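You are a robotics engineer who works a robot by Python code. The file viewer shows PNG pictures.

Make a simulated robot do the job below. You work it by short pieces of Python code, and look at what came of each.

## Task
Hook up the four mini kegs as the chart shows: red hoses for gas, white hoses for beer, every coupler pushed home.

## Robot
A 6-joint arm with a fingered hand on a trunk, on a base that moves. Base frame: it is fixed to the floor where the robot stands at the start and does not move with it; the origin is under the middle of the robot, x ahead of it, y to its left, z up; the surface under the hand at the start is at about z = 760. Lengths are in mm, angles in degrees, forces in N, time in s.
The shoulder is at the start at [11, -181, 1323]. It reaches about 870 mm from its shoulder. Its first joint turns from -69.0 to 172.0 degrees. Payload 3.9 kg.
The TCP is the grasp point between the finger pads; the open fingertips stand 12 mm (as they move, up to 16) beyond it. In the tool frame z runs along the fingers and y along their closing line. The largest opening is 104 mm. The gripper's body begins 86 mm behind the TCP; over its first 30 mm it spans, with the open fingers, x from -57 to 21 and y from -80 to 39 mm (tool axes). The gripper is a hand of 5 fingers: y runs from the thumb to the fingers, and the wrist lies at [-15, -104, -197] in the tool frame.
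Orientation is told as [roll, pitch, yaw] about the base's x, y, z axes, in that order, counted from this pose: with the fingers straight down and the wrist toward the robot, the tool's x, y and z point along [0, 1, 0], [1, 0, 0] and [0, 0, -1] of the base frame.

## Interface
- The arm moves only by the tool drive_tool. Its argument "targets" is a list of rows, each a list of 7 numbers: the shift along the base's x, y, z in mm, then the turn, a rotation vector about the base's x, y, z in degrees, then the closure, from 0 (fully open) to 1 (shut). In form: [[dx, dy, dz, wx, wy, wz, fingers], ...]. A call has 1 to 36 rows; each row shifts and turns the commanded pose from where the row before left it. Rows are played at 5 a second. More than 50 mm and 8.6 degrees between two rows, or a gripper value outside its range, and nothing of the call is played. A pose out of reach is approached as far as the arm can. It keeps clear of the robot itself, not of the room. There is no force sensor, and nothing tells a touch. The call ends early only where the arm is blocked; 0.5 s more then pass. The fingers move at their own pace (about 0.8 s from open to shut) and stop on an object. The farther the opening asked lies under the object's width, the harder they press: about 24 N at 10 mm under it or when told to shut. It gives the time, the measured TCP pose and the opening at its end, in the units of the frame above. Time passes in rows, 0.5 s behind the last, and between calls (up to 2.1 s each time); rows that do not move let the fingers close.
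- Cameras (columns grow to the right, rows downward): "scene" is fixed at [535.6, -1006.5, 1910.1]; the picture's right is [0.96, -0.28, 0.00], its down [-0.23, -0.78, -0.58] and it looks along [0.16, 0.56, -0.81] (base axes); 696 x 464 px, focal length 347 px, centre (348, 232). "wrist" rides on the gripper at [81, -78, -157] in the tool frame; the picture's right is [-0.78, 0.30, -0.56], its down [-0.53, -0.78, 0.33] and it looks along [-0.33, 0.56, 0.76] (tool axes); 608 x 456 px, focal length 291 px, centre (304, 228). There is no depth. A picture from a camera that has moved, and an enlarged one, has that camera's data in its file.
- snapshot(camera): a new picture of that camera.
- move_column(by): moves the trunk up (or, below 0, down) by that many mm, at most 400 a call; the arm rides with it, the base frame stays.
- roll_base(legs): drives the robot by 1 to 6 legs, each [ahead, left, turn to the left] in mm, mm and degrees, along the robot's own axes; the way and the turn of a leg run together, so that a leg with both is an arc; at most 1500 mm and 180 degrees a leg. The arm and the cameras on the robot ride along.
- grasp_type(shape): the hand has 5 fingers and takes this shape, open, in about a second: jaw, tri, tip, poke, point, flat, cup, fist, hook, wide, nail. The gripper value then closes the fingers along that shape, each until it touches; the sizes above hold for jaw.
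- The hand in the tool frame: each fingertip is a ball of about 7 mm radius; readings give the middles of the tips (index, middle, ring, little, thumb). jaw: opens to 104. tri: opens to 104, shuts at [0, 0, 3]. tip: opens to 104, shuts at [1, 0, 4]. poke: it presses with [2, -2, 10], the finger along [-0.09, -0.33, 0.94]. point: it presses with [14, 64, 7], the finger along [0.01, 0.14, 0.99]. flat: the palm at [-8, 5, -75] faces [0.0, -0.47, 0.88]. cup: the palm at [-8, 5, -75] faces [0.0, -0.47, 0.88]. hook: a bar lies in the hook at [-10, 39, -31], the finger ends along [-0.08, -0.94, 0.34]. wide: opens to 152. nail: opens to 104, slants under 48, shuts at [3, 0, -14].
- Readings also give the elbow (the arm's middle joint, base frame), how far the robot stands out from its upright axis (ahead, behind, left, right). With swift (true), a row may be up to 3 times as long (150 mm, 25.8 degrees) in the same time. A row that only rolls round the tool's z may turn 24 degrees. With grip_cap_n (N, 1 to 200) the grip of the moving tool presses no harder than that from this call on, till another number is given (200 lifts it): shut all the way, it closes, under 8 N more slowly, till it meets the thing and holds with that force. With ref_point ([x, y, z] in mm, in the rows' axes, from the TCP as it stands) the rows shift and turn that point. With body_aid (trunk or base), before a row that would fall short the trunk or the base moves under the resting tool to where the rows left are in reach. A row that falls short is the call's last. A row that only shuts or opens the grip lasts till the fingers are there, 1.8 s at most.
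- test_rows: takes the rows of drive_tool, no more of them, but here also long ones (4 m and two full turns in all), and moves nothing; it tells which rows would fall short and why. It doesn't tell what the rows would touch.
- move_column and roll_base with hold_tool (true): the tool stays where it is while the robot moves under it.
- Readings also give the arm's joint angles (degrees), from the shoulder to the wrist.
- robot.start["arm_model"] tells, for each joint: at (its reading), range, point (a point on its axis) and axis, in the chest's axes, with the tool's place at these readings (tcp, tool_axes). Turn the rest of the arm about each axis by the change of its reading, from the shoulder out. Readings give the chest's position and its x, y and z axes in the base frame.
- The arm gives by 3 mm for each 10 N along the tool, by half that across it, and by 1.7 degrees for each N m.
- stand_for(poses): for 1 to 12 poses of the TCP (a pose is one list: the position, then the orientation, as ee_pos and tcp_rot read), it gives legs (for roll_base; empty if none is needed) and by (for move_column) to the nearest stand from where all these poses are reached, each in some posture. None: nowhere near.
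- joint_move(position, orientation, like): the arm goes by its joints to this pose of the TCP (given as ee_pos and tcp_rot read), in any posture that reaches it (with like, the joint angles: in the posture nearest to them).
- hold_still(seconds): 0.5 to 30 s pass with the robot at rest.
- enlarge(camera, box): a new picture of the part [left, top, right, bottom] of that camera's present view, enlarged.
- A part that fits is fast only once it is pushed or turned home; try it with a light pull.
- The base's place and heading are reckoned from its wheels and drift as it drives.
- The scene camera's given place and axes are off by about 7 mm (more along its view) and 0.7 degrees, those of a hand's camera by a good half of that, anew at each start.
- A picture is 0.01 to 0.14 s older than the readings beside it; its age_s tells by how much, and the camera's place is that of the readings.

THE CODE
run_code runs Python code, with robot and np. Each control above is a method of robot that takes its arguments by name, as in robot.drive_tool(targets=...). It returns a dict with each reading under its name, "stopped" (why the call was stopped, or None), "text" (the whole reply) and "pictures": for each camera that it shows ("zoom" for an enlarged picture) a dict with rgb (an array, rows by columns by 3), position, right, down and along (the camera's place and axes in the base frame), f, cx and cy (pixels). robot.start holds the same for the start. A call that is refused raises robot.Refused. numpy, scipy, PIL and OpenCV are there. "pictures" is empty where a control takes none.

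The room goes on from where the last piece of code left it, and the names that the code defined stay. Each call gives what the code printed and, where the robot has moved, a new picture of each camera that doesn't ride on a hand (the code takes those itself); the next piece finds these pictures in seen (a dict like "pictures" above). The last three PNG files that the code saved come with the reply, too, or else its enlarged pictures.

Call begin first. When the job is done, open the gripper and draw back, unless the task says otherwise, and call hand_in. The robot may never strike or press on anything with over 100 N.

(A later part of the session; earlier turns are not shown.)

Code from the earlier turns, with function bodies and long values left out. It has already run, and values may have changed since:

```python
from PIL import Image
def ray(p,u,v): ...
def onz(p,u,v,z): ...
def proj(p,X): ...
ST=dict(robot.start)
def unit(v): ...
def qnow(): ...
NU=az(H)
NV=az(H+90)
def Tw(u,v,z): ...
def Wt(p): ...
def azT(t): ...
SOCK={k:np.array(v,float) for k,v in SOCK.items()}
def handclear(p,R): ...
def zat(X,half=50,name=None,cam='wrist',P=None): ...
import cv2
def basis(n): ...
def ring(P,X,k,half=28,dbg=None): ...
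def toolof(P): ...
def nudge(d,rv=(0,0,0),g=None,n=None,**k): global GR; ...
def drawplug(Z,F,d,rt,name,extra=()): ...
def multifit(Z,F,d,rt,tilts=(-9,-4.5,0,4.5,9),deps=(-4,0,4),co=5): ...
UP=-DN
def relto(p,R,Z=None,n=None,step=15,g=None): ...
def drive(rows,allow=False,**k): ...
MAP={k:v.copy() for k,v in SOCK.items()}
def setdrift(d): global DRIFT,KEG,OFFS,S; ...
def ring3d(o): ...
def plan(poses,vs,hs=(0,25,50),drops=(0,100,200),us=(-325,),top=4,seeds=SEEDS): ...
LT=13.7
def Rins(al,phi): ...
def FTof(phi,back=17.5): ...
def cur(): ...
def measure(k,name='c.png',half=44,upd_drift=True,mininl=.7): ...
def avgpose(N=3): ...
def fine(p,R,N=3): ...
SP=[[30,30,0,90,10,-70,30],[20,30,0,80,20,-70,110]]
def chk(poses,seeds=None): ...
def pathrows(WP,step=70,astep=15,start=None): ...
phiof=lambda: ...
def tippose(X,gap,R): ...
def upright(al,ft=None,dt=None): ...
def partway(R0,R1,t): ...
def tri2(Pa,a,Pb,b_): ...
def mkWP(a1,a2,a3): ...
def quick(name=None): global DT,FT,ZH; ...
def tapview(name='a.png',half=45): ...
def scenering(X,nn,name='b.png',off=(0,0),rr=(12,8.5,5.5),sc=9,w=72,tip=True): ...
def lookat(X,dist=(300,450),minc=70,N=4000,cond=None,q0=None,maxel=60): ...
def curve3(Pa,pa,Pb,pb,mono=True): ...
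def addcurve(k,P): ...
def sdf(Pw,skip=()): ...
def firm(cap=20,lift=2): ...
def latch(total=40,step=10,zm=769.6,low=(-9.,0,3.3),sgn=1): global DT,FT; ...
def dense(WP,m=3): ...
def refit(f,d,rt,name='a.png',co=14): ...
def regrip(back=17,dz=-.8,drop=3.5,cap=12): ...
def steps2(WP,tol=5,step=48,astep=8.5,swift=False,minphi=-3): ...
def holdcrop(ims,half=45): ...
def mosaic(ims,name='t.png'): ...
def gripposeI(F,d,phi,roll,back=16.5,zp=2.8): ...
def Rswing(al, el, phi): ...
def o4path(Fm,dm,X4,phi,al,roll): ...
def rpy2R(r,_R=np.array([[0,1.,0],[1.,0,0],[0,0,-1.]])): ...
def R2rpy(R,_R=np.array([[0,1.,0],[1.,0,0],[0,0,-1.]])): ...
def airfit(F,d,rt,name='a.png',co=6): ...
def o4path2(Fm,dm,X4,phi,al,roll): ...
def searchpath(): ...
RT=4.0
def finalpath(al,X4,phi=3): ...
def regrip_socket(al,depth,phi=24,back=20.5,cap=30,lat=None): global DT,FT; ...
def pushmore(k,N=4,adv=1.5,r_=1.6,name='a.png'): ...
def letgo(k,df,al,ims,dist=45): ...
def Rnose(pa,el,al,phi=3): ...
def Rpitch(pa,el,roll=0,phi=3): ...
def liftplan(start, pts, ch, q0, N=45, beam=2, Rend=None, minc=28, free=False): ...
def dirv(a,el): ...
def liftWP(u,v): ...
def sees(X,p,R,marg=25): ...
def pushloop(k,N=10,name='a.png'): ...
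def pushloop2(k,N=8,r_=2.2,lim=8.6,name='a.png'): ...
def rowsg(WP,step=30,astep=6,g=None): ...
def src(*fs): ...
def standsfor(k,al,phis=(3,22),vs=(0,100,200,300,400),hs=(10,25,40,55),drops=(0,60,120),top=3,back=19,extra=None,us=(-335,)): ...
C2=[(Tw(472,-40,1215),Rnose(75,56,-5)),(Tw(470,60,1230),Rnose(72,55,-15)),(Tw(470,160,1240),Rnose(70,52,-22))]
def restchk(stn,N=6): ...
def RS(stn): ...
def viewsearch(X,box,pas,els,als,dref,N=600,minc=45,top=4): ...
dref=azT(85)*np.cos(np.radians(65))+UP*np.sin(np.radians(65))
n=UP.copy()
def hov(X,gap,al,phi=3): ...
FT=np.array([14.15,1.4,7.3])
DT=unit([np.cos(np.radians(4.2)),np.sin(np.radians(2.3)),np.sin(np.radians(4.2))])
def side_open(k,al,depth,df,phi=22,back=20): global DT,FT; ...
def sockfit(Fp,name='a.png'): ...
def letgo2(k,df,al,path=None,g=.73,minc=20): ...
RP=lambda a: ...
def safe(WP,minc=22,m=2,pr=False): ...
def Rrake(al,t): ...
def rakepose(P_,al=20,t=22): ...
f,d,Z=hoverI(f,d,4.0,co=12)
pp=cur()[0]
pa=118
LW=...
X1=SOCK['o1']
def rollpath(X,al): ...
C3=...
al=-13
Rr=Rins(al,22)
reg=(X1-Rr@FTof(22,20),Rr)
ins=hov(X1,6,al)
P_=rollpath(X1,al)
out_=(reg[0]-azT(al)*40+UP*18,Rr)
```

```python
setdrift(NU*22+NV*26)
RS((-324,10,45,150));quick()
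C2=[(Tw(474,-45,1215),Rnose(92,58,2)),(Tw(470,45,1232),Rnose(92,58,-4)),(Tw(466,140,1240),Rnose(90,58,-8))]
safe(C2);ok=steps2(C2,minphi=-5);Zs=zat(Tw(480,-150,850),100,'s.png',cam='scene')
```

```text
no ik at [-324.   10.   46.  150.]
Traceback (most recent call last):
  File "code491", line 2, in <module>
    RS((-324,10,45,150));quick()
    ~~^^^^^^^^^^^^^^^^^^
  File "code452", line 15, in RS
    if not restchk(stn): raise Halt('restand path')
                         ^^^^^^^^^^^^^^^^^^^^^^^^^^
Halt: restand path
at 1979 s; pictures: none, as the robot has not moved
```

```python
RS((-318,-70,45,160));quick()
C2=[(Tw(474,-45,1215),Rnose(90,58,2)),(Tw(470,45,1232),Rnose(90,58,-2))]
safe(C2);ok=steps2(C2,minphi=-5);Zs=zat(Tw(480,-150,850),100,'s.png',cam='scene')
```

```text
restand path clearance (35, 'kegl', 15) score 17
at new stand (array([ 29.,  43.,   0.,  92., -52., -64., 132.]), 36, (35, 'kegl', 32))
stand (-302, -257, 46.2, 160.0) None
stand (-316, -64, 44.8, 163.0) None
t1986.7 quick F [15.1  2.5  5.9] phi 3.9 yaw 2.5 pinch [0.  1.8 4.8] score 0.67 gap 11.6
path: arm (40, 'kegl', 13) hand (101, 'kegl', 0) score 17
t1989.0 quick F [14.7  2.7  6.2] phi 5.2 yaw 3.3 pinch [0.  1.8 4.9] score 0.66 gap 11.6
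t1990.0 quick F [14.9  2.7  6.1] phi 4.0 yaw 2.8 pinch [0.  1.9 5.1] score 0.7 gap 11.6
at 1991 s; pictures: scene, t.png, s.png
```

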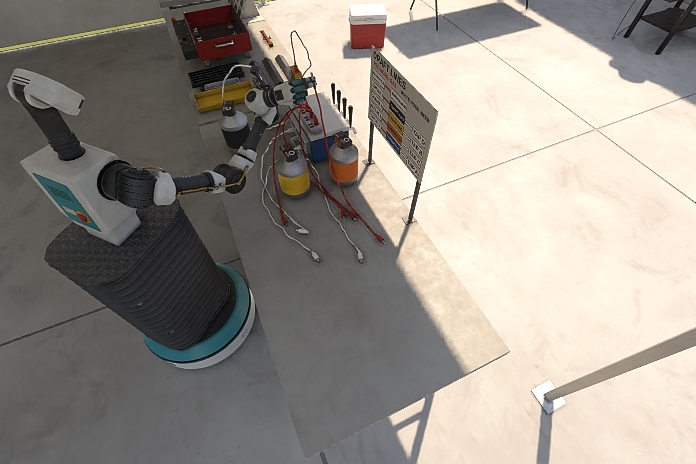

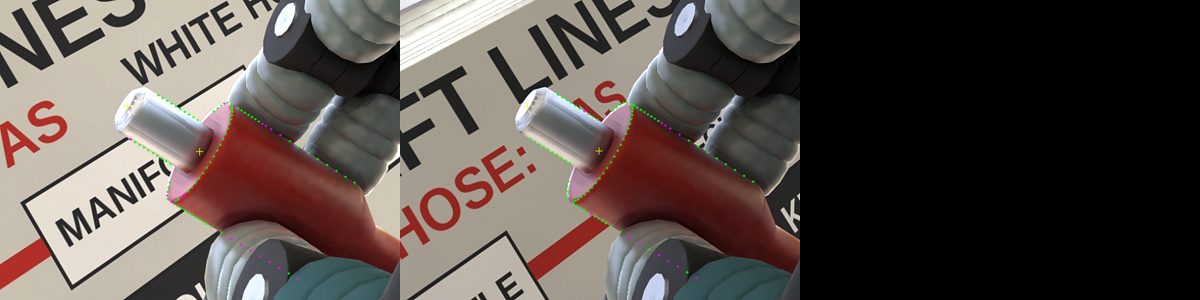

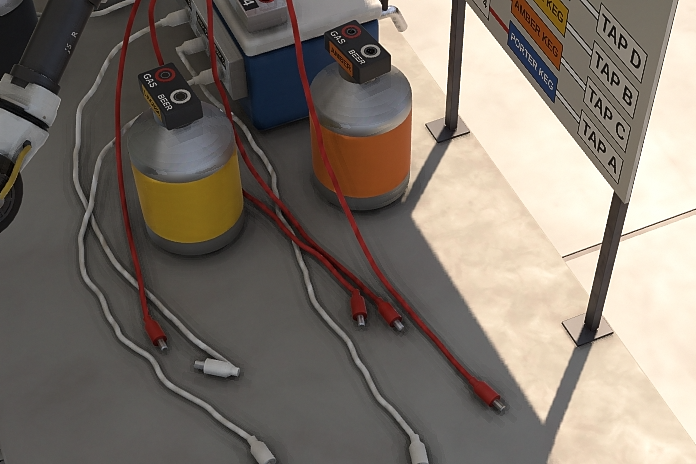

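```python
RS((-324,90,48,130));setdrift(NU*17+NV*26)
C2=[(Tw(460,110,1240),Rnose(92,58,-6)),(Tw(456,180,1252),Rnose(90,58,-8))]
safe(C2);ok=steps2(C2,minphi=-5)
if ok: RS((-330,250,54,125));setdrift(NU*12+NV*26);quick('b.png')
Zs=zat(Tw(480,-50,850),100,'s.png',cam='scene')
```

```text
restand path clearance (61, 'kegl', 12) score 17
at new stand (array([ 31.,  44.,   0.,  88., -62., -72., 135.]), 33, (62, 'kegl', 29))
stand (-316, -64, 44.8, 130.0) None
stand (-325, 100, 48.1, 132.0) None
path: arm (62, 'kegl', 12) hand (148, 'kegl', 0) score 28
t1997.4 quick F [14.5  2.4  5.8] phi 3.7 yaw 1.9 pinch [0.  1.9 4.9] score 0.62 gap 12.5
t1998.7 quick F [14.9  2.   5.1] phi 2.7 yaw 1.4 pinch [0.  1.7 4.4] score 0.65 gap 12.5
restand path clearance (97, 'kegl', 9) score 23
at new stand (array([ 14.,  65.,   0.,  92., -48., -90., 145.]), 23, (102, 'kegl', 26))
stand (-326, 247, 54.2, 132.0) None
t2004.0 quick F [14.6  2.3  5.5] phi 4.3 yaw 1.9 pinch [0.  1.8 4.4] score 0.63 gap 12.6
at 2004 s; pictures: scene, t.png, b.png, s.png
```

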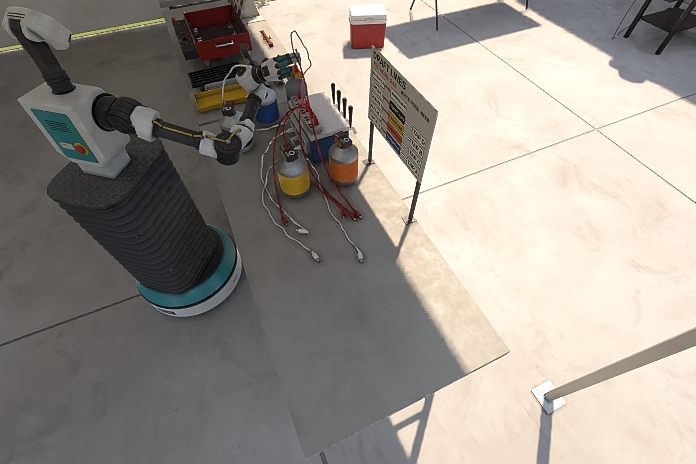

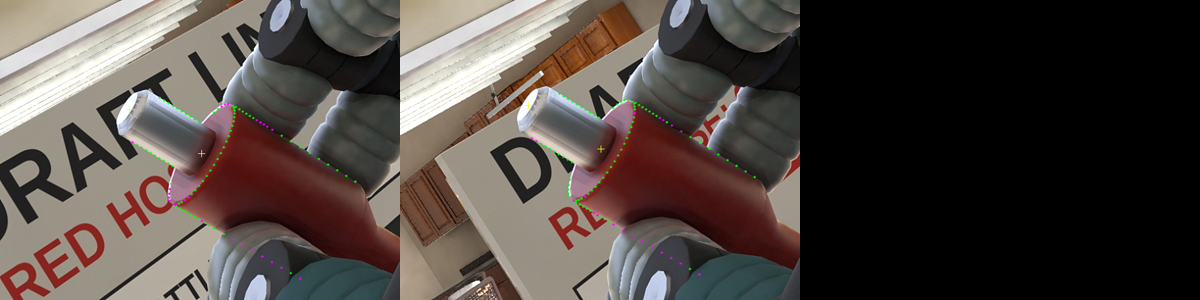

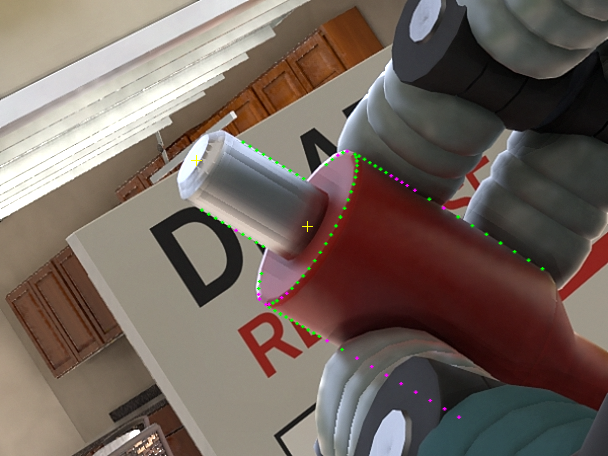

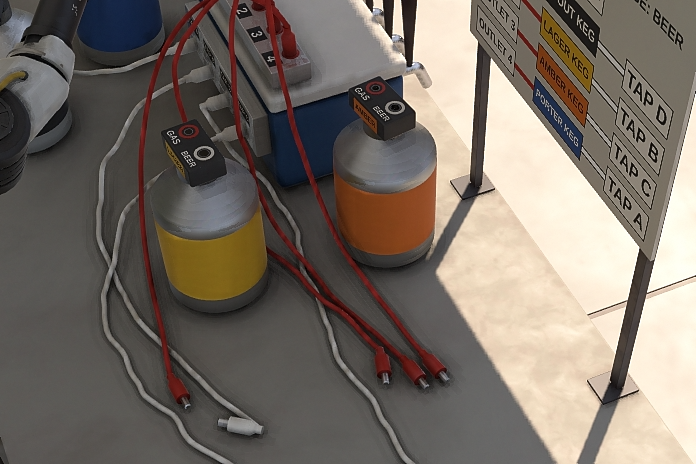

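```python
C3=[(Tw(454,240,1266),Rnose(90,58,-8)),(Tw(452,298,1280),Rnose(90,58,-8))]
safe(C3);ok=steps2(C3,minphi=-5)
X1=SOCK['o1'];o=viewsearch(X1,[(390,470),(240,330),(1100,1200)],(15,80),(42,72),(-10,45),dref,N=3000,top=8)
Zs=zat(Tw(480,50,900),110,'s.png',cam='scene')
```

```text
path: arm (56, 'kegs', 9) hand (147, 'hw1', 0) score 30
t2005.0 quick F [14.8  2.2  5.2] phi 3.0 yaw 1.2 pinch [0.  1.9 4.4] score 0.69 gap 12.7
t2006.7 quick F [14.5  3.3  5.3] phi 1.1 yaw 3.5 pinch [0.  2.4 5.1] score 0.65 gap 12.8
(19, [394.0, 288.0, 1113.0], [53.0, 55.0, 28.0], [256.0, 387.0], 377, 49, (78, 'kegs', 32), 15)
(24, [422.0, 288.0, 1109.0], [43.0, 53.0, 28.0], [261.0, 386.0], 361, 56, (96, 'hr2', 11), 15)
(26, [395.0, 318.0, 1151.0], [46.0, 48.0, 21.0], [259.0, 405.0], 400, 54, (46, 'kegs', 26), 14)
(26, [397.0, 303.0, 1112.0], [55.0, 45.0, 30.0], [236.0, 385.0], 368, 50, (65, 'kegs', 29), 16)
(28, [401.0, 289.0, 1128.0], [51.0, 44.0, 29.0], [228.0, 398.0], 379, 54, (87, 'kegs', 29), 11)
(29, [416.0, 327.0, 1179.0], [46.0, 45.0, 27.0], [273.0, 403.0], 419, 60, (49, 'kegs', 26), 14)
(30, [442.0, 291.0, 1125.0], [32.0, 52.0, 22.0], [276.0, 400.0], 364, 62, (90, 'kegs', 28), 12)
(31, [427.0, 314.0, 1139.0], [42.0, 45.0, 29.0], [267.0, 379.0], 383, 61, (74, 'kegs', 26), 12)
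at 2007 s; pictures: scene, t.png, s.png
```

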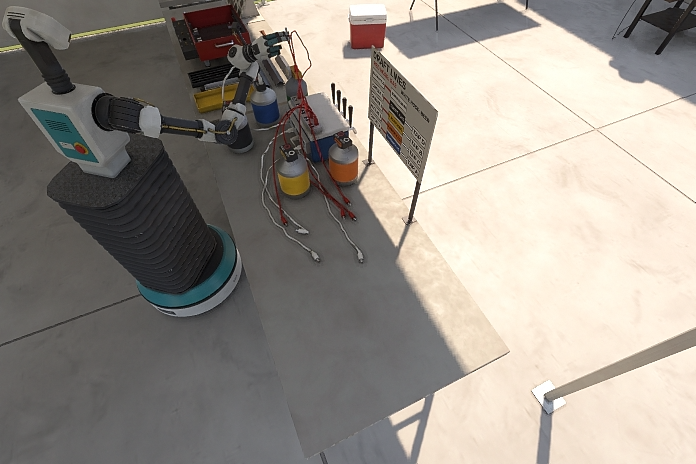

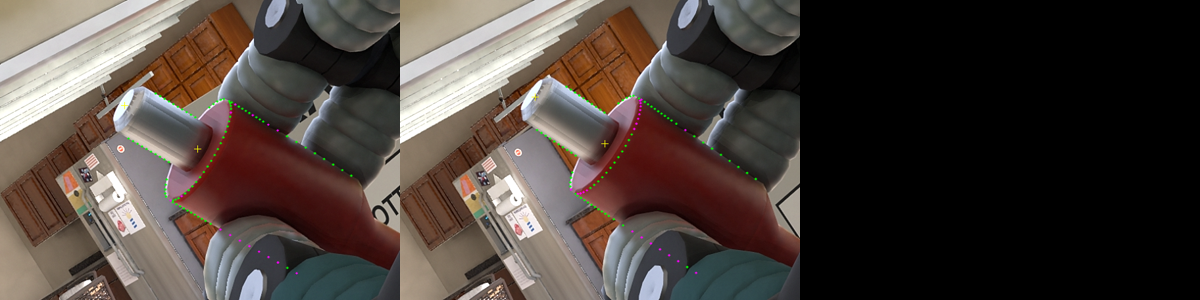

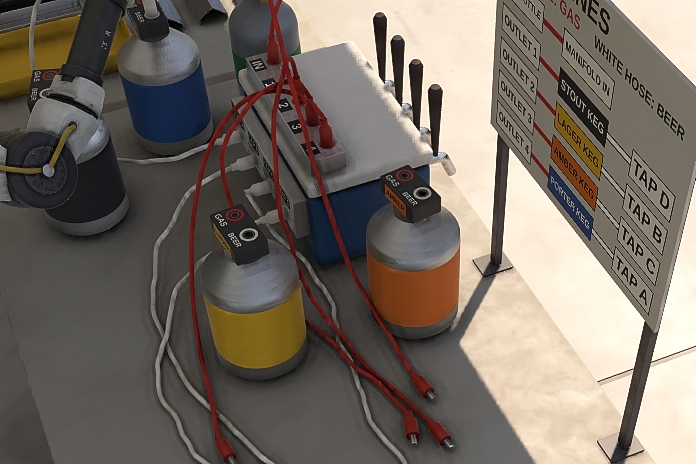

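```python
VW=[(Tw(442,292,1205),Rnose(72,57,8)),(Tw(420,290,1118),Rnose(44,53,28))]
safe(VW);ok=steps2(VW,minphi=-5)
def findsock(k,half=40):
    X,o=measure(k,'c.png',half=half,upd_drift=False,mininl=.6);Z=zat(X,50);o2=ring(Z,X,k);Xz=onz(Z,*o2['uv'],MAP[k][2]);Xs=ring3d(o2)
    Xb=.65*Xz+.35*Xs;print('z-based',Wt(Xz),'size',Wt(Xs),'best',Wt(Xb),'inl',o2['inl']);d_=Xb-MAP[k];d_[2]=0;setdrift(d_);return Xb
XS=findsock('o1');Zs=zat(Tw(480,50,900),110,'s.png',cam='scene')
```

```text
path: arm (56, 'kegs', 11) hand (104, 'hr2', 11) score 14
t2008.6 quick F [14.3  3.6  6.3] phi 4.5 yaw 4.4 pinch [0.  2.5 5.2] score 0.66 gap 12.9
t2010.3 quick F [13.9  3.   6.4] phi 3.8 yaw -0.2 pinch [0.  3.  5.5] score 0.62 gap 13.1
socket o1 [744.6 459.9 941.4] vs map [-2.9  5.8 -4. ] z-based [-5.5  5.3  0. ] inl 1.0 elev 57
z-based [499.  349.5 945.4] size [501.6 349.7 941.4] best [499.9 349.6 944. ] inl 1.0
at 2010 s; pictures: scene, t.png, c.png, s.png
```

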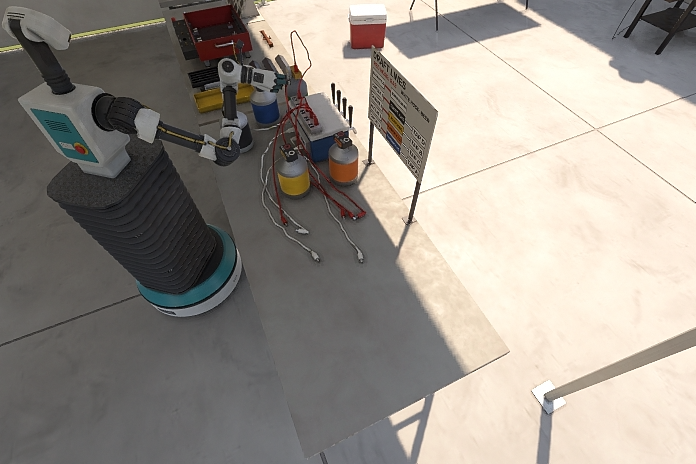

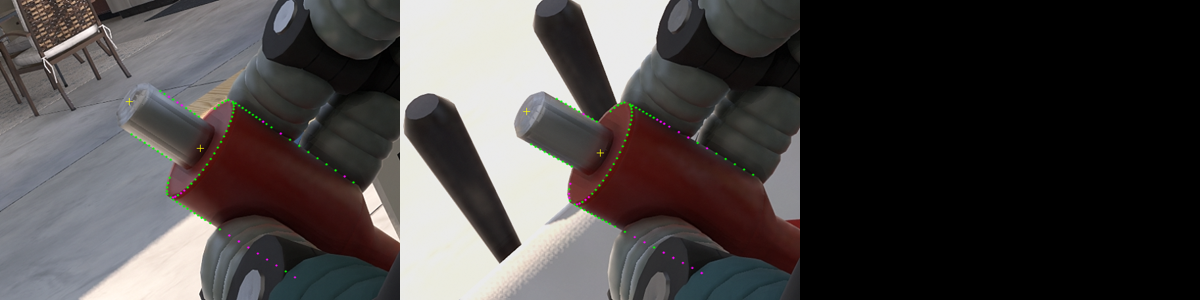

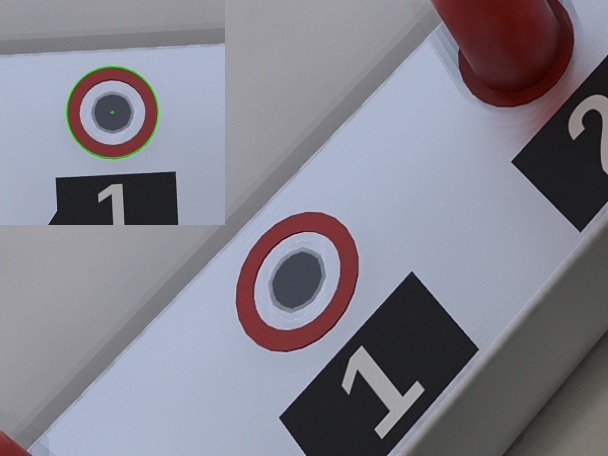

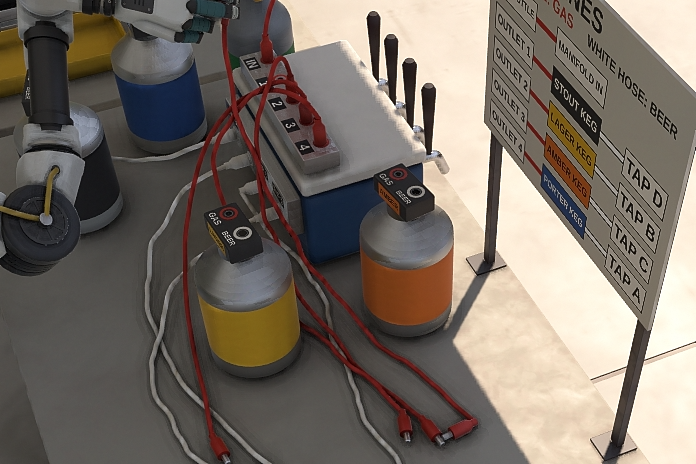

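```python
XS[2]=944.6;al=-13;P_=rollpath(XS,al)
P_[:4]=[(w[0]+UP*dz_+NU*du_,Rswing(a_,e_,3)) for w,a_,e_,dz_,du_ in zip(P_[:4],(14,8,2,-5),(42,10,-20,-52),(25,20,14,8),(12,6,3,0))]
chk(P_+[hov(XS,6,al)]);safe(P_)
ok=steps2(P_[:4],minphi=-5);Zs=zat(Tw(450,250,1000),70,'s.png',cam='scene')
```

```text
(array([ 14.,  47.,   0.,  92., -69., -64., 140.]), 28, (45, 'kegs', 16), [(53, 'kegs', 0), (106, 'hr4', 11)])
   (array([ 11.,  53.,   0.,  86., -81., -54., 128.]), 37, (41, 'hr2', 15), [(65, 'kegs', 0), (96, 'hr2', 1)])
   (array([  6.,  59.,   0.,  84., -84., -45., 110.]), 31, (22, 'hr2', 15), [(77, 'hr2', 0), (81, 'kegs', 12)])
   (array([  5.,  61.,   0.,  84., -76., -31.,  77.]), 19, (20, 'hr2', 15), [(67, 'hr2', 1), (71, 'hr4', 8)])
   (array([  6.,  58.,   0.,  83., -61., -22.,  44.]), 8, (18, 'hr2', 15), [(50, 'plo2', 8), (53, 'hr4', 8)])
   (array([ 11.,  49.,   0.,  87., -26., -26., -14.]), 14, (55, 'hr2', 15), [(25, 'plIN', 9), (35, 'plo2', 8)])
   (array([ 12.,  45.,   0.,  84., -33., -27., -11.]), 15, (47, 'kegs', 15), [(14, 'plIN', 9), (27, 'man', 15)])
   (array([ 12.,  43.,   0.,  80., -41., -23.,  -4.]), 11, (38, 'hr2', 15), [(5, 'man', 15), (14, 'plIN', 9)])
path: arm (41, 'kegs', 15) hand (14, 'plIN', 9) score 8
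t2012.0 quick F [15.2  2.9  5.9] phi 0.2 yaw -1.8 pinch [0.  3.3 5.8] score 0.59 gap 13.1
t2013.3 quick F [14.8  4.3  6.9] phi 6.0 yaw 5.6 pinch [0.  2.8 5.3] score 0.67 gap 13.0
t2016.9 quick F [13.8  3.8  7.4] phi 7.6 yaw 5.5 pinch [0.  2.4 5.6] score 0.68 gap 13.0
t2019.4 quick F [13.7  3.3  7.6] phi 8.1 yaw 3.8 pinch [0.  2.4 5.7] score 0.66 gap 13.0
at 2022 s; pictures: scene, t.png, s.png
```

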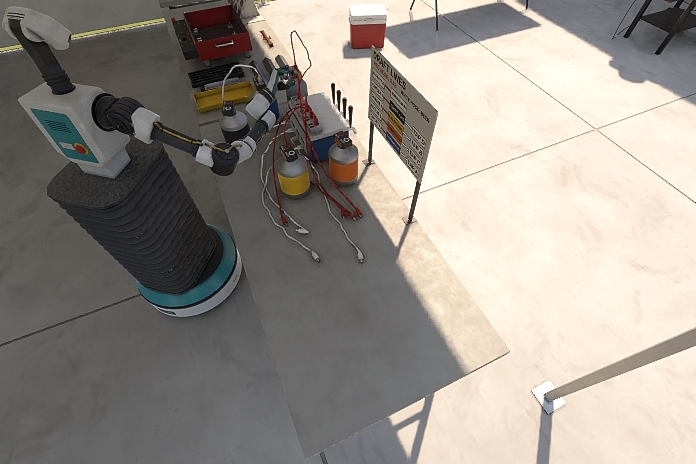

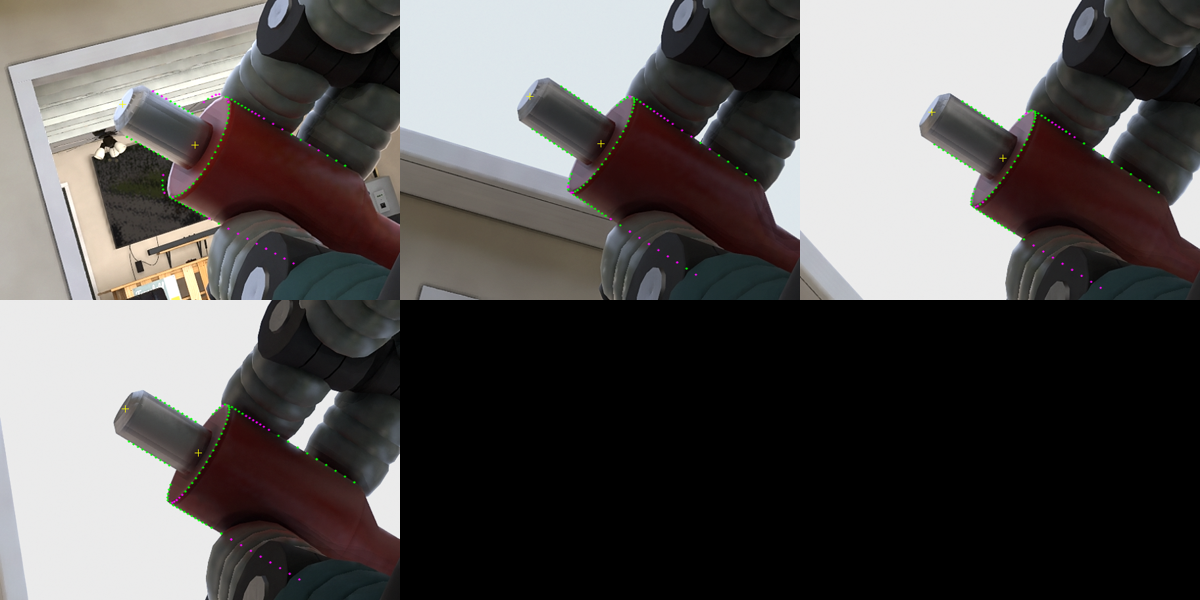

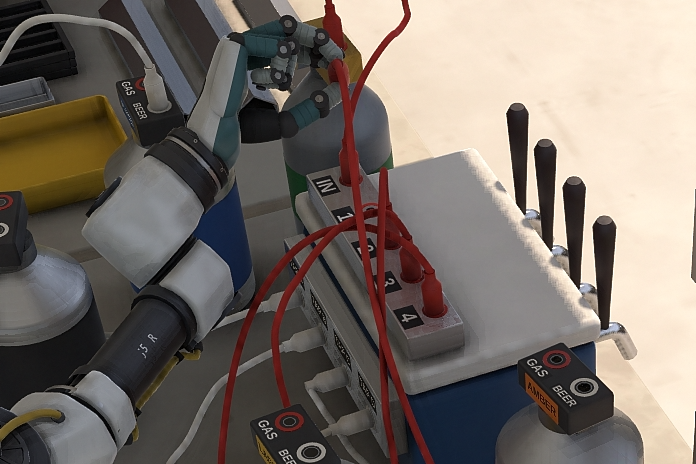

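```python
W3=[(P_[4][0],Rswing(-7,-72,7)),hov(XS,55,-9,7),hov(XS,32,-10,7)];safe(W3)
ok=steps2(W3,minphi=-5);Zs=zat(Tw(480,300,1000),58,'s.png',cam='scene')
```

```text
path: arm (63, 'kegl', 12) hand (16, 'plIN', 9) score 4
t2025.4 quick F [15.   2.9  7.9] phi 9.8 yaw 4.2 pinch [0.  1.8 5.3] score 0.65 gap 12.7
t2027.7 quick F [14.8  3.2  8.7] phi 10.9 yaw 4.0 pinch [0.  2.1 5.9] score 0.64 gap 12.7
t2030.4 quick F [14.   2.5  9.4] phi 13.2 yaw 0.5 pinch [0.  2.3 6.1] score 0.62 gap 12.1
at 2032 s; pictures: scene, t.png, s.png
```

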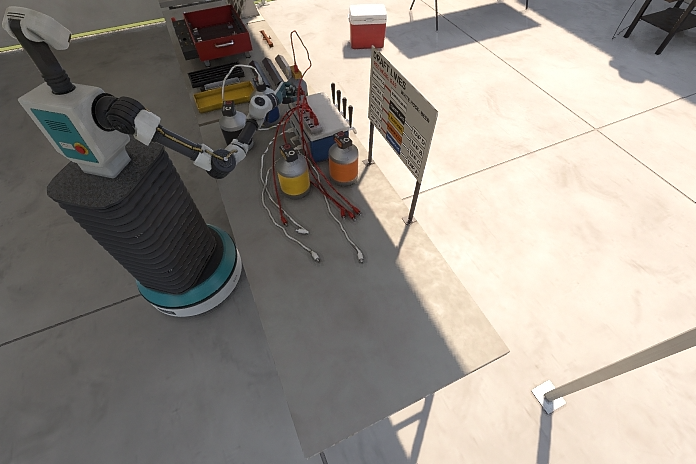

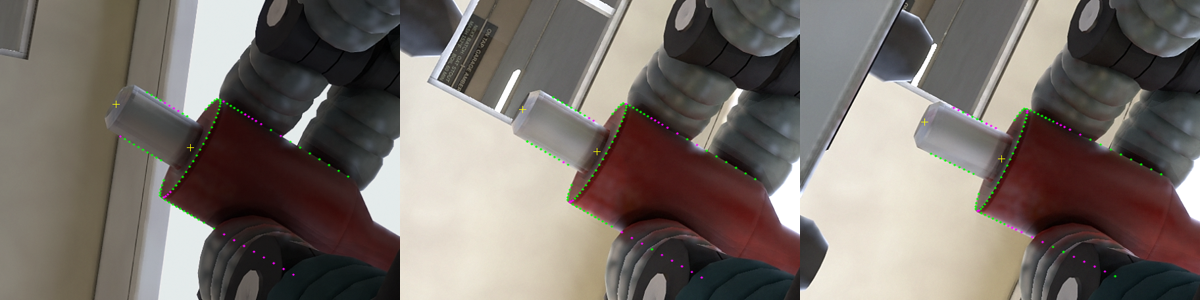

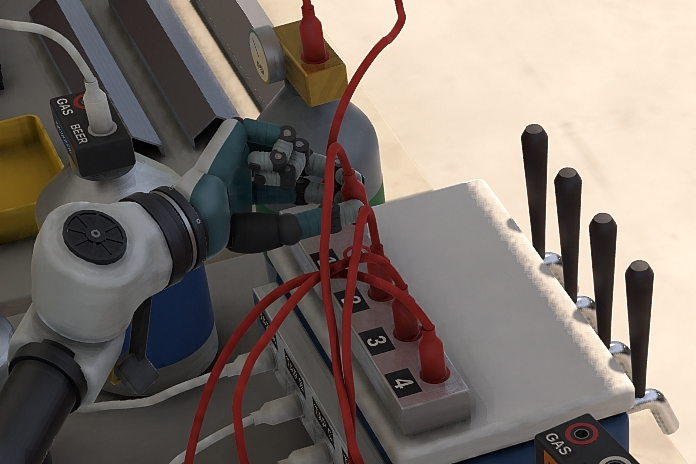

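```python
quick();Ru=upright(-10,DT);pt,_=tippose(XS,3.5,Ru);chk([(pt,Ru),(pt-n*11,Ru)])
relto(pt+n*7,Ru,step=5);quick();Ru=upright(-10,DT);pt,_=tippose(XS,3.5,Ru);FT0,DT0=FT.copy(),DT.copy()
fine(pt,Ru,N=3);ims=[];holdcrop(ims);mosaic(ims,'a.png');Zs=scenering(XS,n,'b.png')
```

```text
t2030.4 quick F [15.4  2.9  9.8] phi 16.4 yaw 4.6 pinch [0.  1.6 5.2] score 0.69 gap 12.1
   (array([ 14.,  49.,   0.,  92.,   2., -39., -35.]), 27, (57, 'kegs', 15), [(17, 'plIN', 9), (27, 'man', 9)])
   (array([ 13.,  48.,   0.,  91.,   1., -38., -35.]), 26, (55, 'kegs', 15), [(16, 'man', 9), (17, 'plIN', 9)])
t2037.4 quick F [14.6  2.1  9.9] phi 19.2 yaw 1.1 pinch [0.  1.8 4.8] score 0.68 gap 12.4
  fine [ 1.7  1.1 -7.3] [ 3.9  2.9 -0.4]
t2041.6 gap 12.3 [8.7, 13.8, 4.0] [-8.0, 13.7, 4.1] [0.4, -11.6, 2.0]
px per mm: u [10.8 -3. ] v [-4.  -6.3] z [ -1.3 -10.3]
at 2042 s; pictures: scene, a.png, b.png
```

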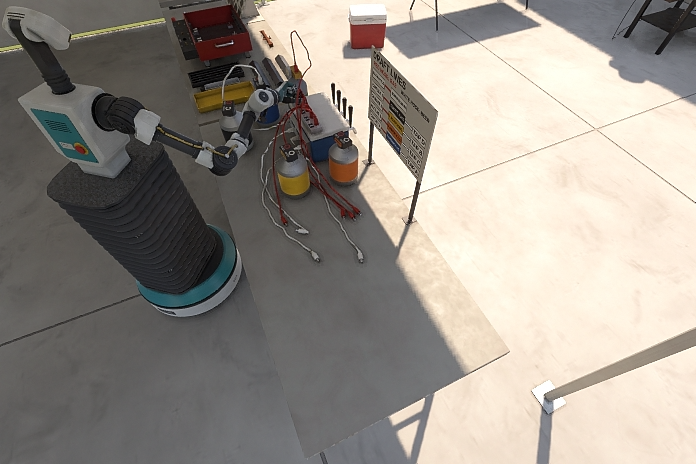

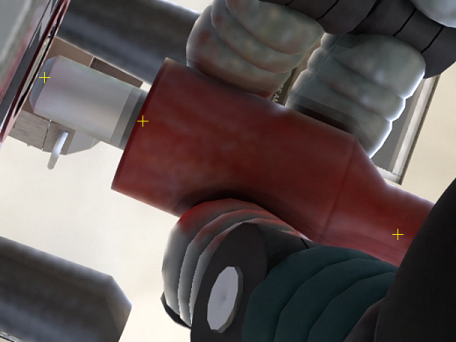

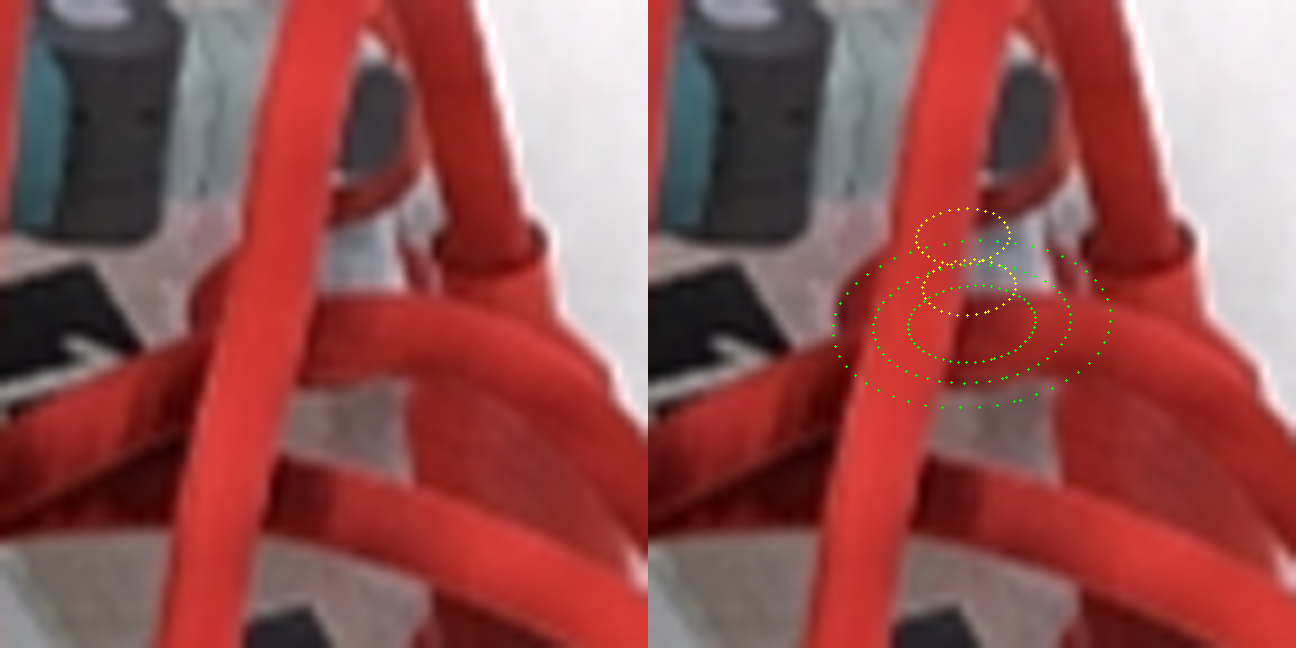

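```python
quick('a.png');p,R=avgpose(3);tip=p+R@(FT+DT*LT);print('tip-XS',Wt(tip)-Wt(XS),'tilt',Wt(R@DT+NU*300.7))
def wristring(X,name='c.png',half=32):
    Z=zat(X+n*4,half);im=np.asarray(Z['rgb']).astype(np.float32);im=np.clip(im*min(2.5,240/np.percentile(im,96)),0,255).astype(np.uint8).copy();e1,e2=basis(n)
    for r_ in (11,):
        for t in np.arange(0,6.28,.2): cv2.circle(im,tuple(int(round(a)) for a in proj(Z,X+r_*(np.cos(t)*e1+np.sin(t)*e2))),1,(0,255,0),-1)
    p,R=toolof(Z);cv2.drawMarker(im,tuple(int(round(a)) for a in proj(Z,p+R@(FT+DT*LT))),(255,255,0),cv2.MARKER_CROSS,14,1)
    Image.fromarray(im).save(name);c=np.array(proj(Z,X));print('px/mm u',(np.array(proj(Z,X+NU))-c).round(1),'v',(np.array(proj(Z,X+NV))-c).round(1),'z',(np.array(proj(Z,X+UP))-c).round(1));return Z
Z=wristring(XS)
```

```text
t2041.6 quick F [13.9  1.9 12. ] phi 28.8 yaw 1.5 pinch [0.  1.5 4.4] score 0.67 gap 12.3
tip-XS [4.4 0.9 3.5] tilt [ 0.2 -0.  -1. ]
px/mm u [-0.6  3.1] v [  6.4 -13.5] z [13.8  6. ]
at 2048 s; pictures: scene, a.png, c.png
```

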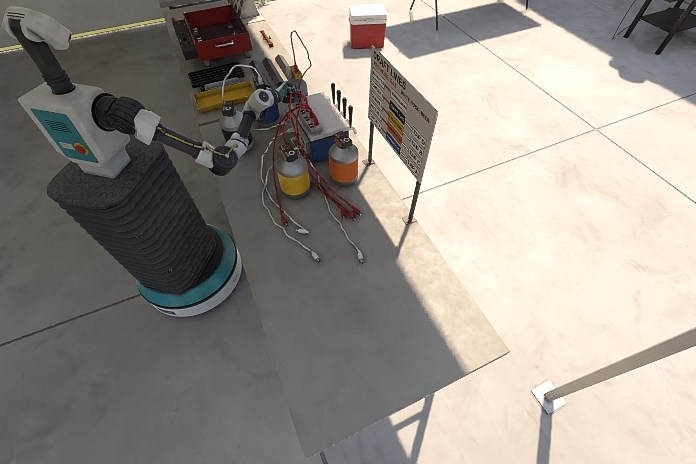

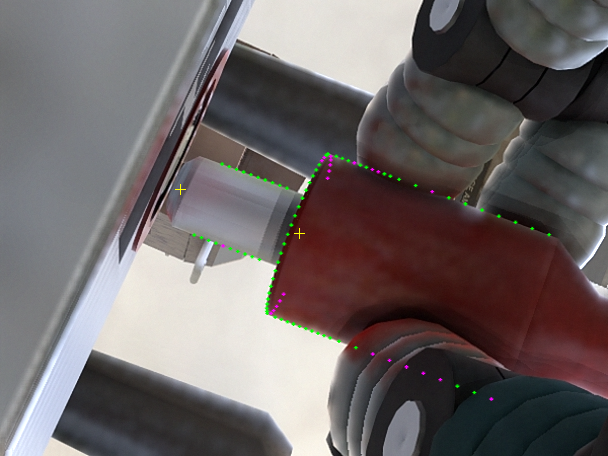

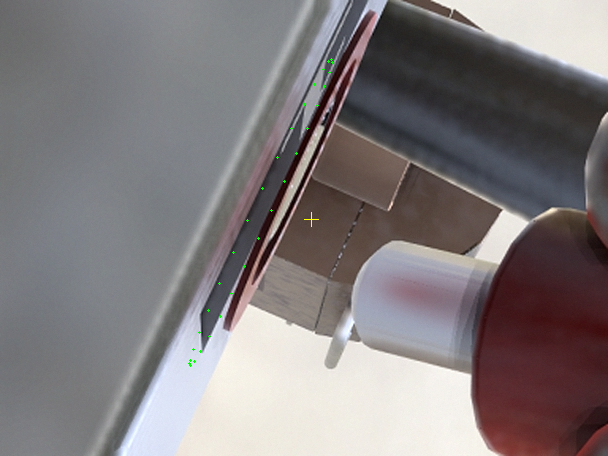

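```python
nudge([0,0,0],n=5);print(ST['finger_gap'],ST['fingertips'])
p,R=cur();Z=zat(p+R@[0,0,10],60,'w.png');Zs=zat(p,58,'s.png',cam='scene')
```

```text
9.0 [[8.6, 9.3, 3.3], [-8.9, 14.3, 3.3], [-25.3, -3.4, -65.0], [-37.3, -5.1, -70.7], [1.7, -10.1, 2.3]]
at 2050 s; pictures: scene, w.png, s.png
```

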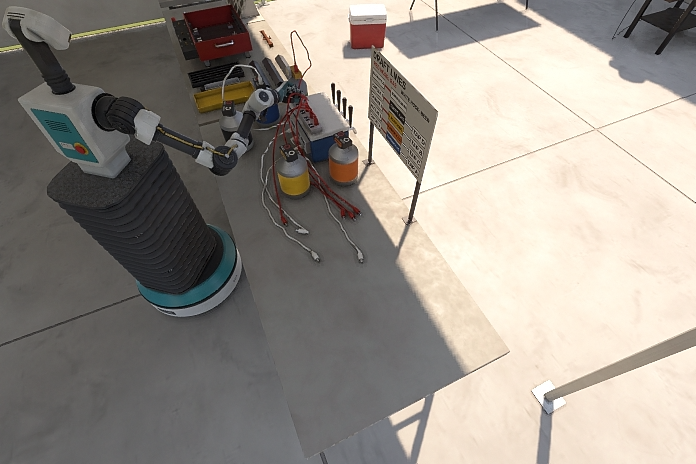

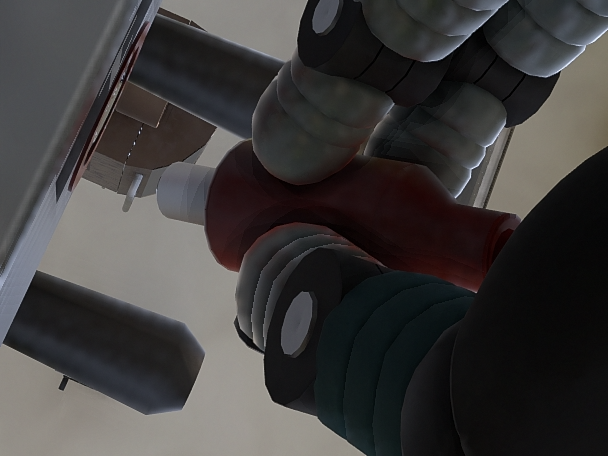

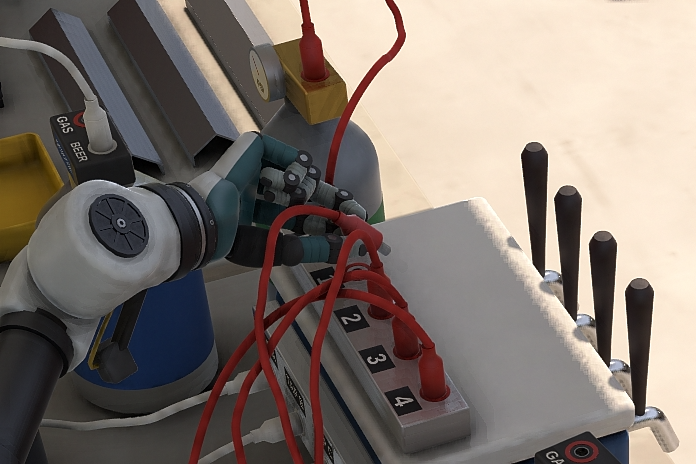

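```python
p,R=toolof(Z)
T1,e1=tri2(Z,(166,192),Zs,(388,250));N1,e2=tri2(Z,(503,254),Zs,(338,216));print(e1,e2,np.linalg.norm(T1-N1))
dd=unit(T1-N1);Fw=T1-dd*LT;print('tool F',R.T@(Fw-p),'d',R.T@dd)
out=multifit(Z,Fw,dd,RT,co=4,tilts=(-8,-4,0,4,8),deps=(-4,0,4))
for F_,d_,q in out[:5]:
    ft,dt=R.T@(F_-p),R.T@d_;print(round(q,2),ft,'phi',np.degrees(np.arctan2(dt[2],dt[0])).round(1),'yaw',np.degrees(np.arcsin(dt[1])).round(1),'pinch',ft-dt*(ft[2]-3)/dt[2])
drawplug(Z,*out[0][:2],RT,'a.png')
```

```text
0.6477856777874327 2.886636352614689 53.593730896379824
tool F [ 3.7  4.1 23.9] d [0.5 0.1 0.9]
0.38 [ 4.5  6.8 29.2] phi 45.3 yaw -13.4 pinch [-21.5  15.5   3. ]
0.36 [ 2.9  8.  31.1] phi 64.9 yaw -2.3 pinch [-10.2   9.2   3. ]
0.35 [ 3.4  7.  27.2] phi 73.1 yaw 1.8 pinch [-3.9  6.1  3. ]
0.35 [ 4.5  5.6 24.2] phi 73.2 yaw 3.2 pinch [-1.9  4.4  3. ]
0.33 [ 3.5  7.4 29.4] phi 65.1 yaw -2.3 pinch [-8.7  8.6  3. ]
at 2050 s; pictures: a.png
```

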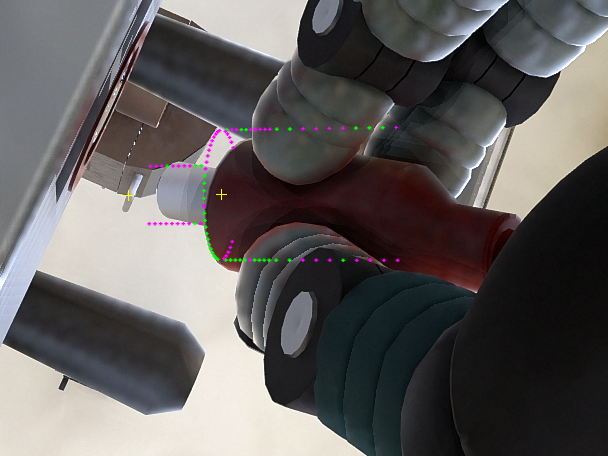

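```python
DT=unit(R.T@dd);vr=unit(R.T@(Fw-Z['position']));FT=R.T@(Fw-p)-vr*3.5;print(FT,DT,phiof())
for al_ in (-25,-15,-8,0,8):
    Ru=upright(al_,DT);print(al_);chk([tippose(XS,22,Ru),tippose(XS,-8,Ru)])
```

```text
[ 5.   2.9 20.9] [0.5 0.1 0.9] 62.07157032948336
-25
   (array([ 50.,  44.,   0.,  73.,  28., -83., -37.]), 30, (111, 'kegs', 9), [(27, 'plIN', 9), (39, 'hr1', 9)])
   (array([ 46.,  44.,   0.,  73.,  28., -79., -36.]), 34, (107, 'kegs', 9), [(-1, 'plIN', 9), (19, 'hr1', 9)])
-15
   (array([ 49.,  47.,   0.,  74.,  38., -82., -46.]), 31, (124, 'hr4', 17), [(28, 'plIN', 9), (42, 'plo2', 8)])
   (array([ 45.,  47.,   0.,  73.,  38., -79., -45.]), 34, (97, 'hr4', 17), [(3, 'plIN', 9), (23, 'plo2', 8)])
-8
   (array([ 50.,  49.,   0.,  72.,  44., -82., -53.]), 31, (117, 'hr4', 17), [(30, 'plIN', 9), (39, 'plo2', 8)])
   (array([ 46.,  49.,   0.,  72.,  45., -79., -53.]), 34, (89, 'hr4', 17), [(7, 'plIN', 9), (19, 'plo2', 8)])
0
   (array([ 51.,  50.,   0.,  70.,  51., -83., -62.]), 30, (111, 'hr4', 17), [(32, 'plIN', 9), (35, 'hr4', 8)])
   (array([ 47.,  50.,   0.,  70.,  52., -79., -62.]), 34, (82, 'hr4', 17), [(12, 'plIN', 9), (14, 'plo2', 8)])
8
   (array([ 53.,  51.,   0.,  66.,  56., -85., -72.]), 28, (106, 'hr4', 17), [(31, 'hr4', 8), (34, 'plo2', 8)])
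   (array([ 49.,  51.,   0.,  66.,  57., -82., -72.]), 31, (77, 'hr4', 17), [(9, 'plo2', 8), (18, 'plIN', 9)])
at 2050 s; pictures: none, as the robot has not moved
```

```python
Ru=upright(-3,DT);pt,_=tippose(XS,24,Ru);p,R=cur()
WP=[(p+UP*12,partway(R,Ru,.2)),(p+(pt-p)*.6+UP*10,partway(R,Ru,.6)),(pt,Ru)];safe(WP)
drive(pathrows(WP,step=8,astep=4));print(ST['finger_gap'],ST['fingertips'])
def two(X,hw=55):
    global Z,Zs
    Z=zat(X,hw);im=np.asarray(Z['rgb']).astype(np.float32);im=np.clip(im*min(2.5,240/np.percentile(im,97)),0,255).astype(np.uint8).copy();p,R=toolof(Z)
    for P_ in (FT+DT*LT,FT,FT-DT*38): cv2.drawMarker(im,tuple(int(round(a)) for a in proj(Z,p+R@P_)),(255,255,0),cv2.MARKER_CROSS,12,1)
    cv2.drawMarker(im,tuple(int(round(a)) for a in proj(Z,XS)),(0,255,0),cv2.MARKER_CROSS,12,1);Image.fromarray(im).save('w.png')
    Zs=zat(X,58,cam='scene');u,v=proj(Zs,X);u,v=int(round(u)),int(round(v));Zs['crop']=(u-90,v-90)
    im=np.asarray(Zs['rgb'])[v-90:v+90,u-90:u+90].astype(np.float32);im=cv2.resize(im,None,fx=4,fy=4,interpolation=cv2.INTER_CUBIC);im=np.clip(im*min(2.2,240/np.percentile(im,98)),0,255).astype(np.uint8).copy()
    T_=lambda P_:tuple(int(round(a)) for a in (np.array(proj(Zs,P_))-Zs['crop']+.5)*4-.5)
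    for P_ in (FT+DT*LT,FT,FT-DT*38): cv2.drawMarker(im,T_(p+R@P_),(255,255,0),cv2.MARKER_CROSS,12,1)
    cv2.drawMarker(im,T_(XS),(0,255,0),cv2.MARKER_CROSS,12,1);Image.fromarray(im).save('s.png')
def sp(u,v): return tuple((np.array([u,v])+.5)/4-.5+Zs['crop'])
two(XS+UP*35,62)
```

```text
path: arm (73, 'kegs', 15) hand (16, 'plIN', 9) score 30
9.1 [[7.7, 7.0, 2.5], [-9.7, 12.8, 3.7], [-25.3, -3.4, -65.0], [-37.3, -5.1, -70.7], [4.3, -9.4, 2.5]]
at 2053 s; pictures: scene, w.png, s.png
```

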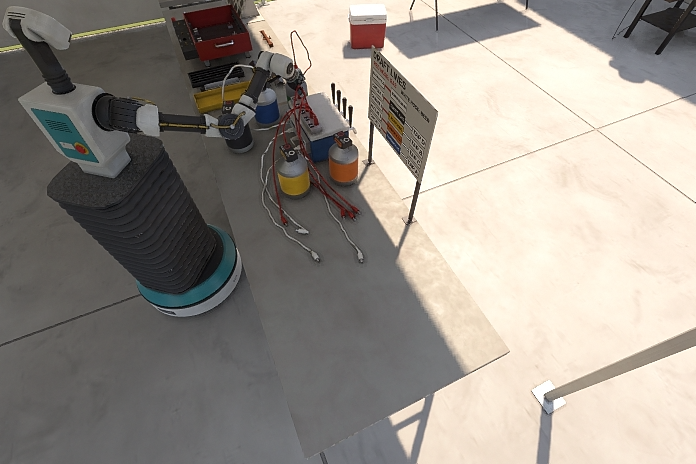

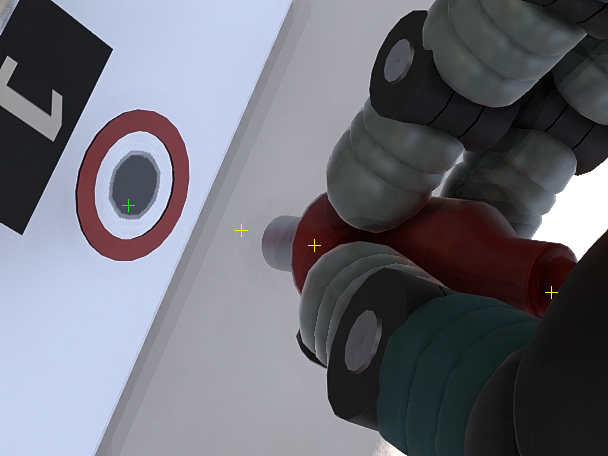

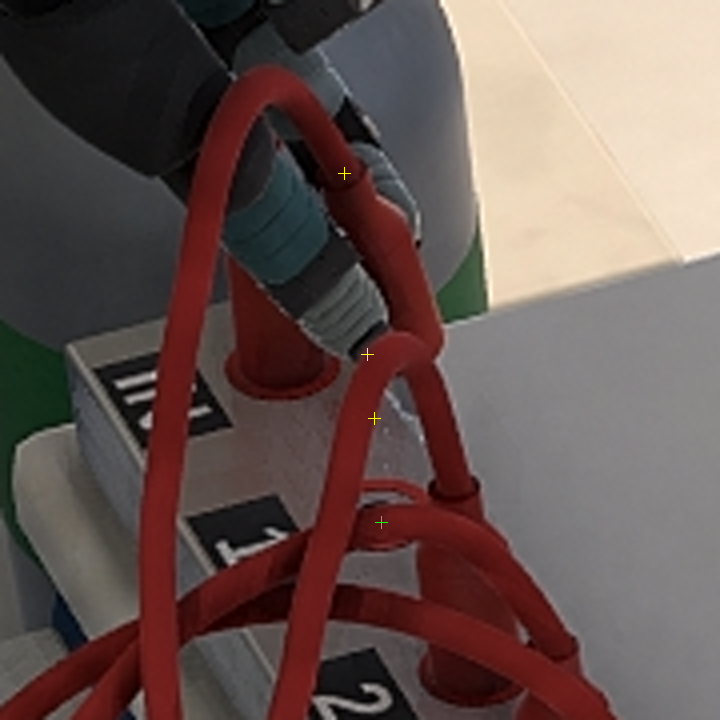

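```python
p,R=toolof(Z)
N1,e2=tri2(Z,(556,279),Zs,sp(345,175));F1,e1=tri2(Z,(337,249),Zs,sp(417,343));H1,e3=tri2(Z,(134,185),Zs,sp(383,514))
print(e1,e2,e3,np.linalg.norm(F1-N1));dd=unit(F1-N1);print('F',Wt(F1),'d',Wt(dd+NU*300.7).round(2),'hole',Wt(H1),'XS',Wt(XS))
o_=ring(Z,XS,'o1');print('ring',Wt(ring3d(o_)),Wt(onz(Z,*o_['uv'],944.6)),o_['inl'])
print('tool F',R.T@(F1-p),(R.T@dd).round(2),'neck',R.T@(N1-p))
o2_,d2_=ray(Z,279,243);s_=(F1+dd*LT-o2_)@unit(d2_);print('tip by ray',Wt(o2_+unit(d2_)*s_),'by axis',Wt(F1+dd*LT))
```

```text
1.4335381614627525 1.2938713567047542 0.9489588879497902 42.454875115130534
F [512.3 353.6 976.7] d [ 0.2  0.1 -1. ] hole [501.4 353.5 942.9] XS [499.9 349.6 944.6]
ring [499.1 352.6 945. ] [499.4 352.7 944.6] 1.0
tool F [-3.   8.  29.1] [0.2 0.2 1. ] neck [-12.9   1.  -11.6]
tip by ray [515.2 353.6 962.6] by axis [515.7 354.3 963.5]
at 2053 s; pictures: none, as the robot has not moved
```

```python
XS=Tw(499.3,352.7,944.7);off=Tw(499.3,352.7,944.7)-H1
FT=R.T@(F1+off-p);DT=R.T@dd
Ru=partway(R,upright(-3,DT),.6);pt,_=tippose(XS,2.5,Ru);chk([(pt,Ru),(pt-n*10,Ru)])
relto(pt+n*6,Ru,Z,step=6);nudge(-n*6,n=2);print(ST['finger_gap'],ST['fingertips']);two(XS+UP*25,62)
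```

```text
(array([ 58.,  46.,   0.,  61.,  45., -89., -60.]), 24, (105, 'hr4', 17), [(20, 'plIN', 9), (30, 'plo2', 8)])
   (array([ 57.,  46.,   0.,  61.,  45., -88., -60.]), 25, (96, 'hr4', 17), [(14, 'plIN', 9), (23, 'plo2', 8)])
9.1 [[7.7, 7.0, 2.5], [-9.7, 12.8, 3.7], [-25.3, -3.4, -65.0], [-37.3, -5.1, -70.7], [4.3, -9.4, 2.5]]
at 2055 s; pictures: scene, w.png, s.png
```

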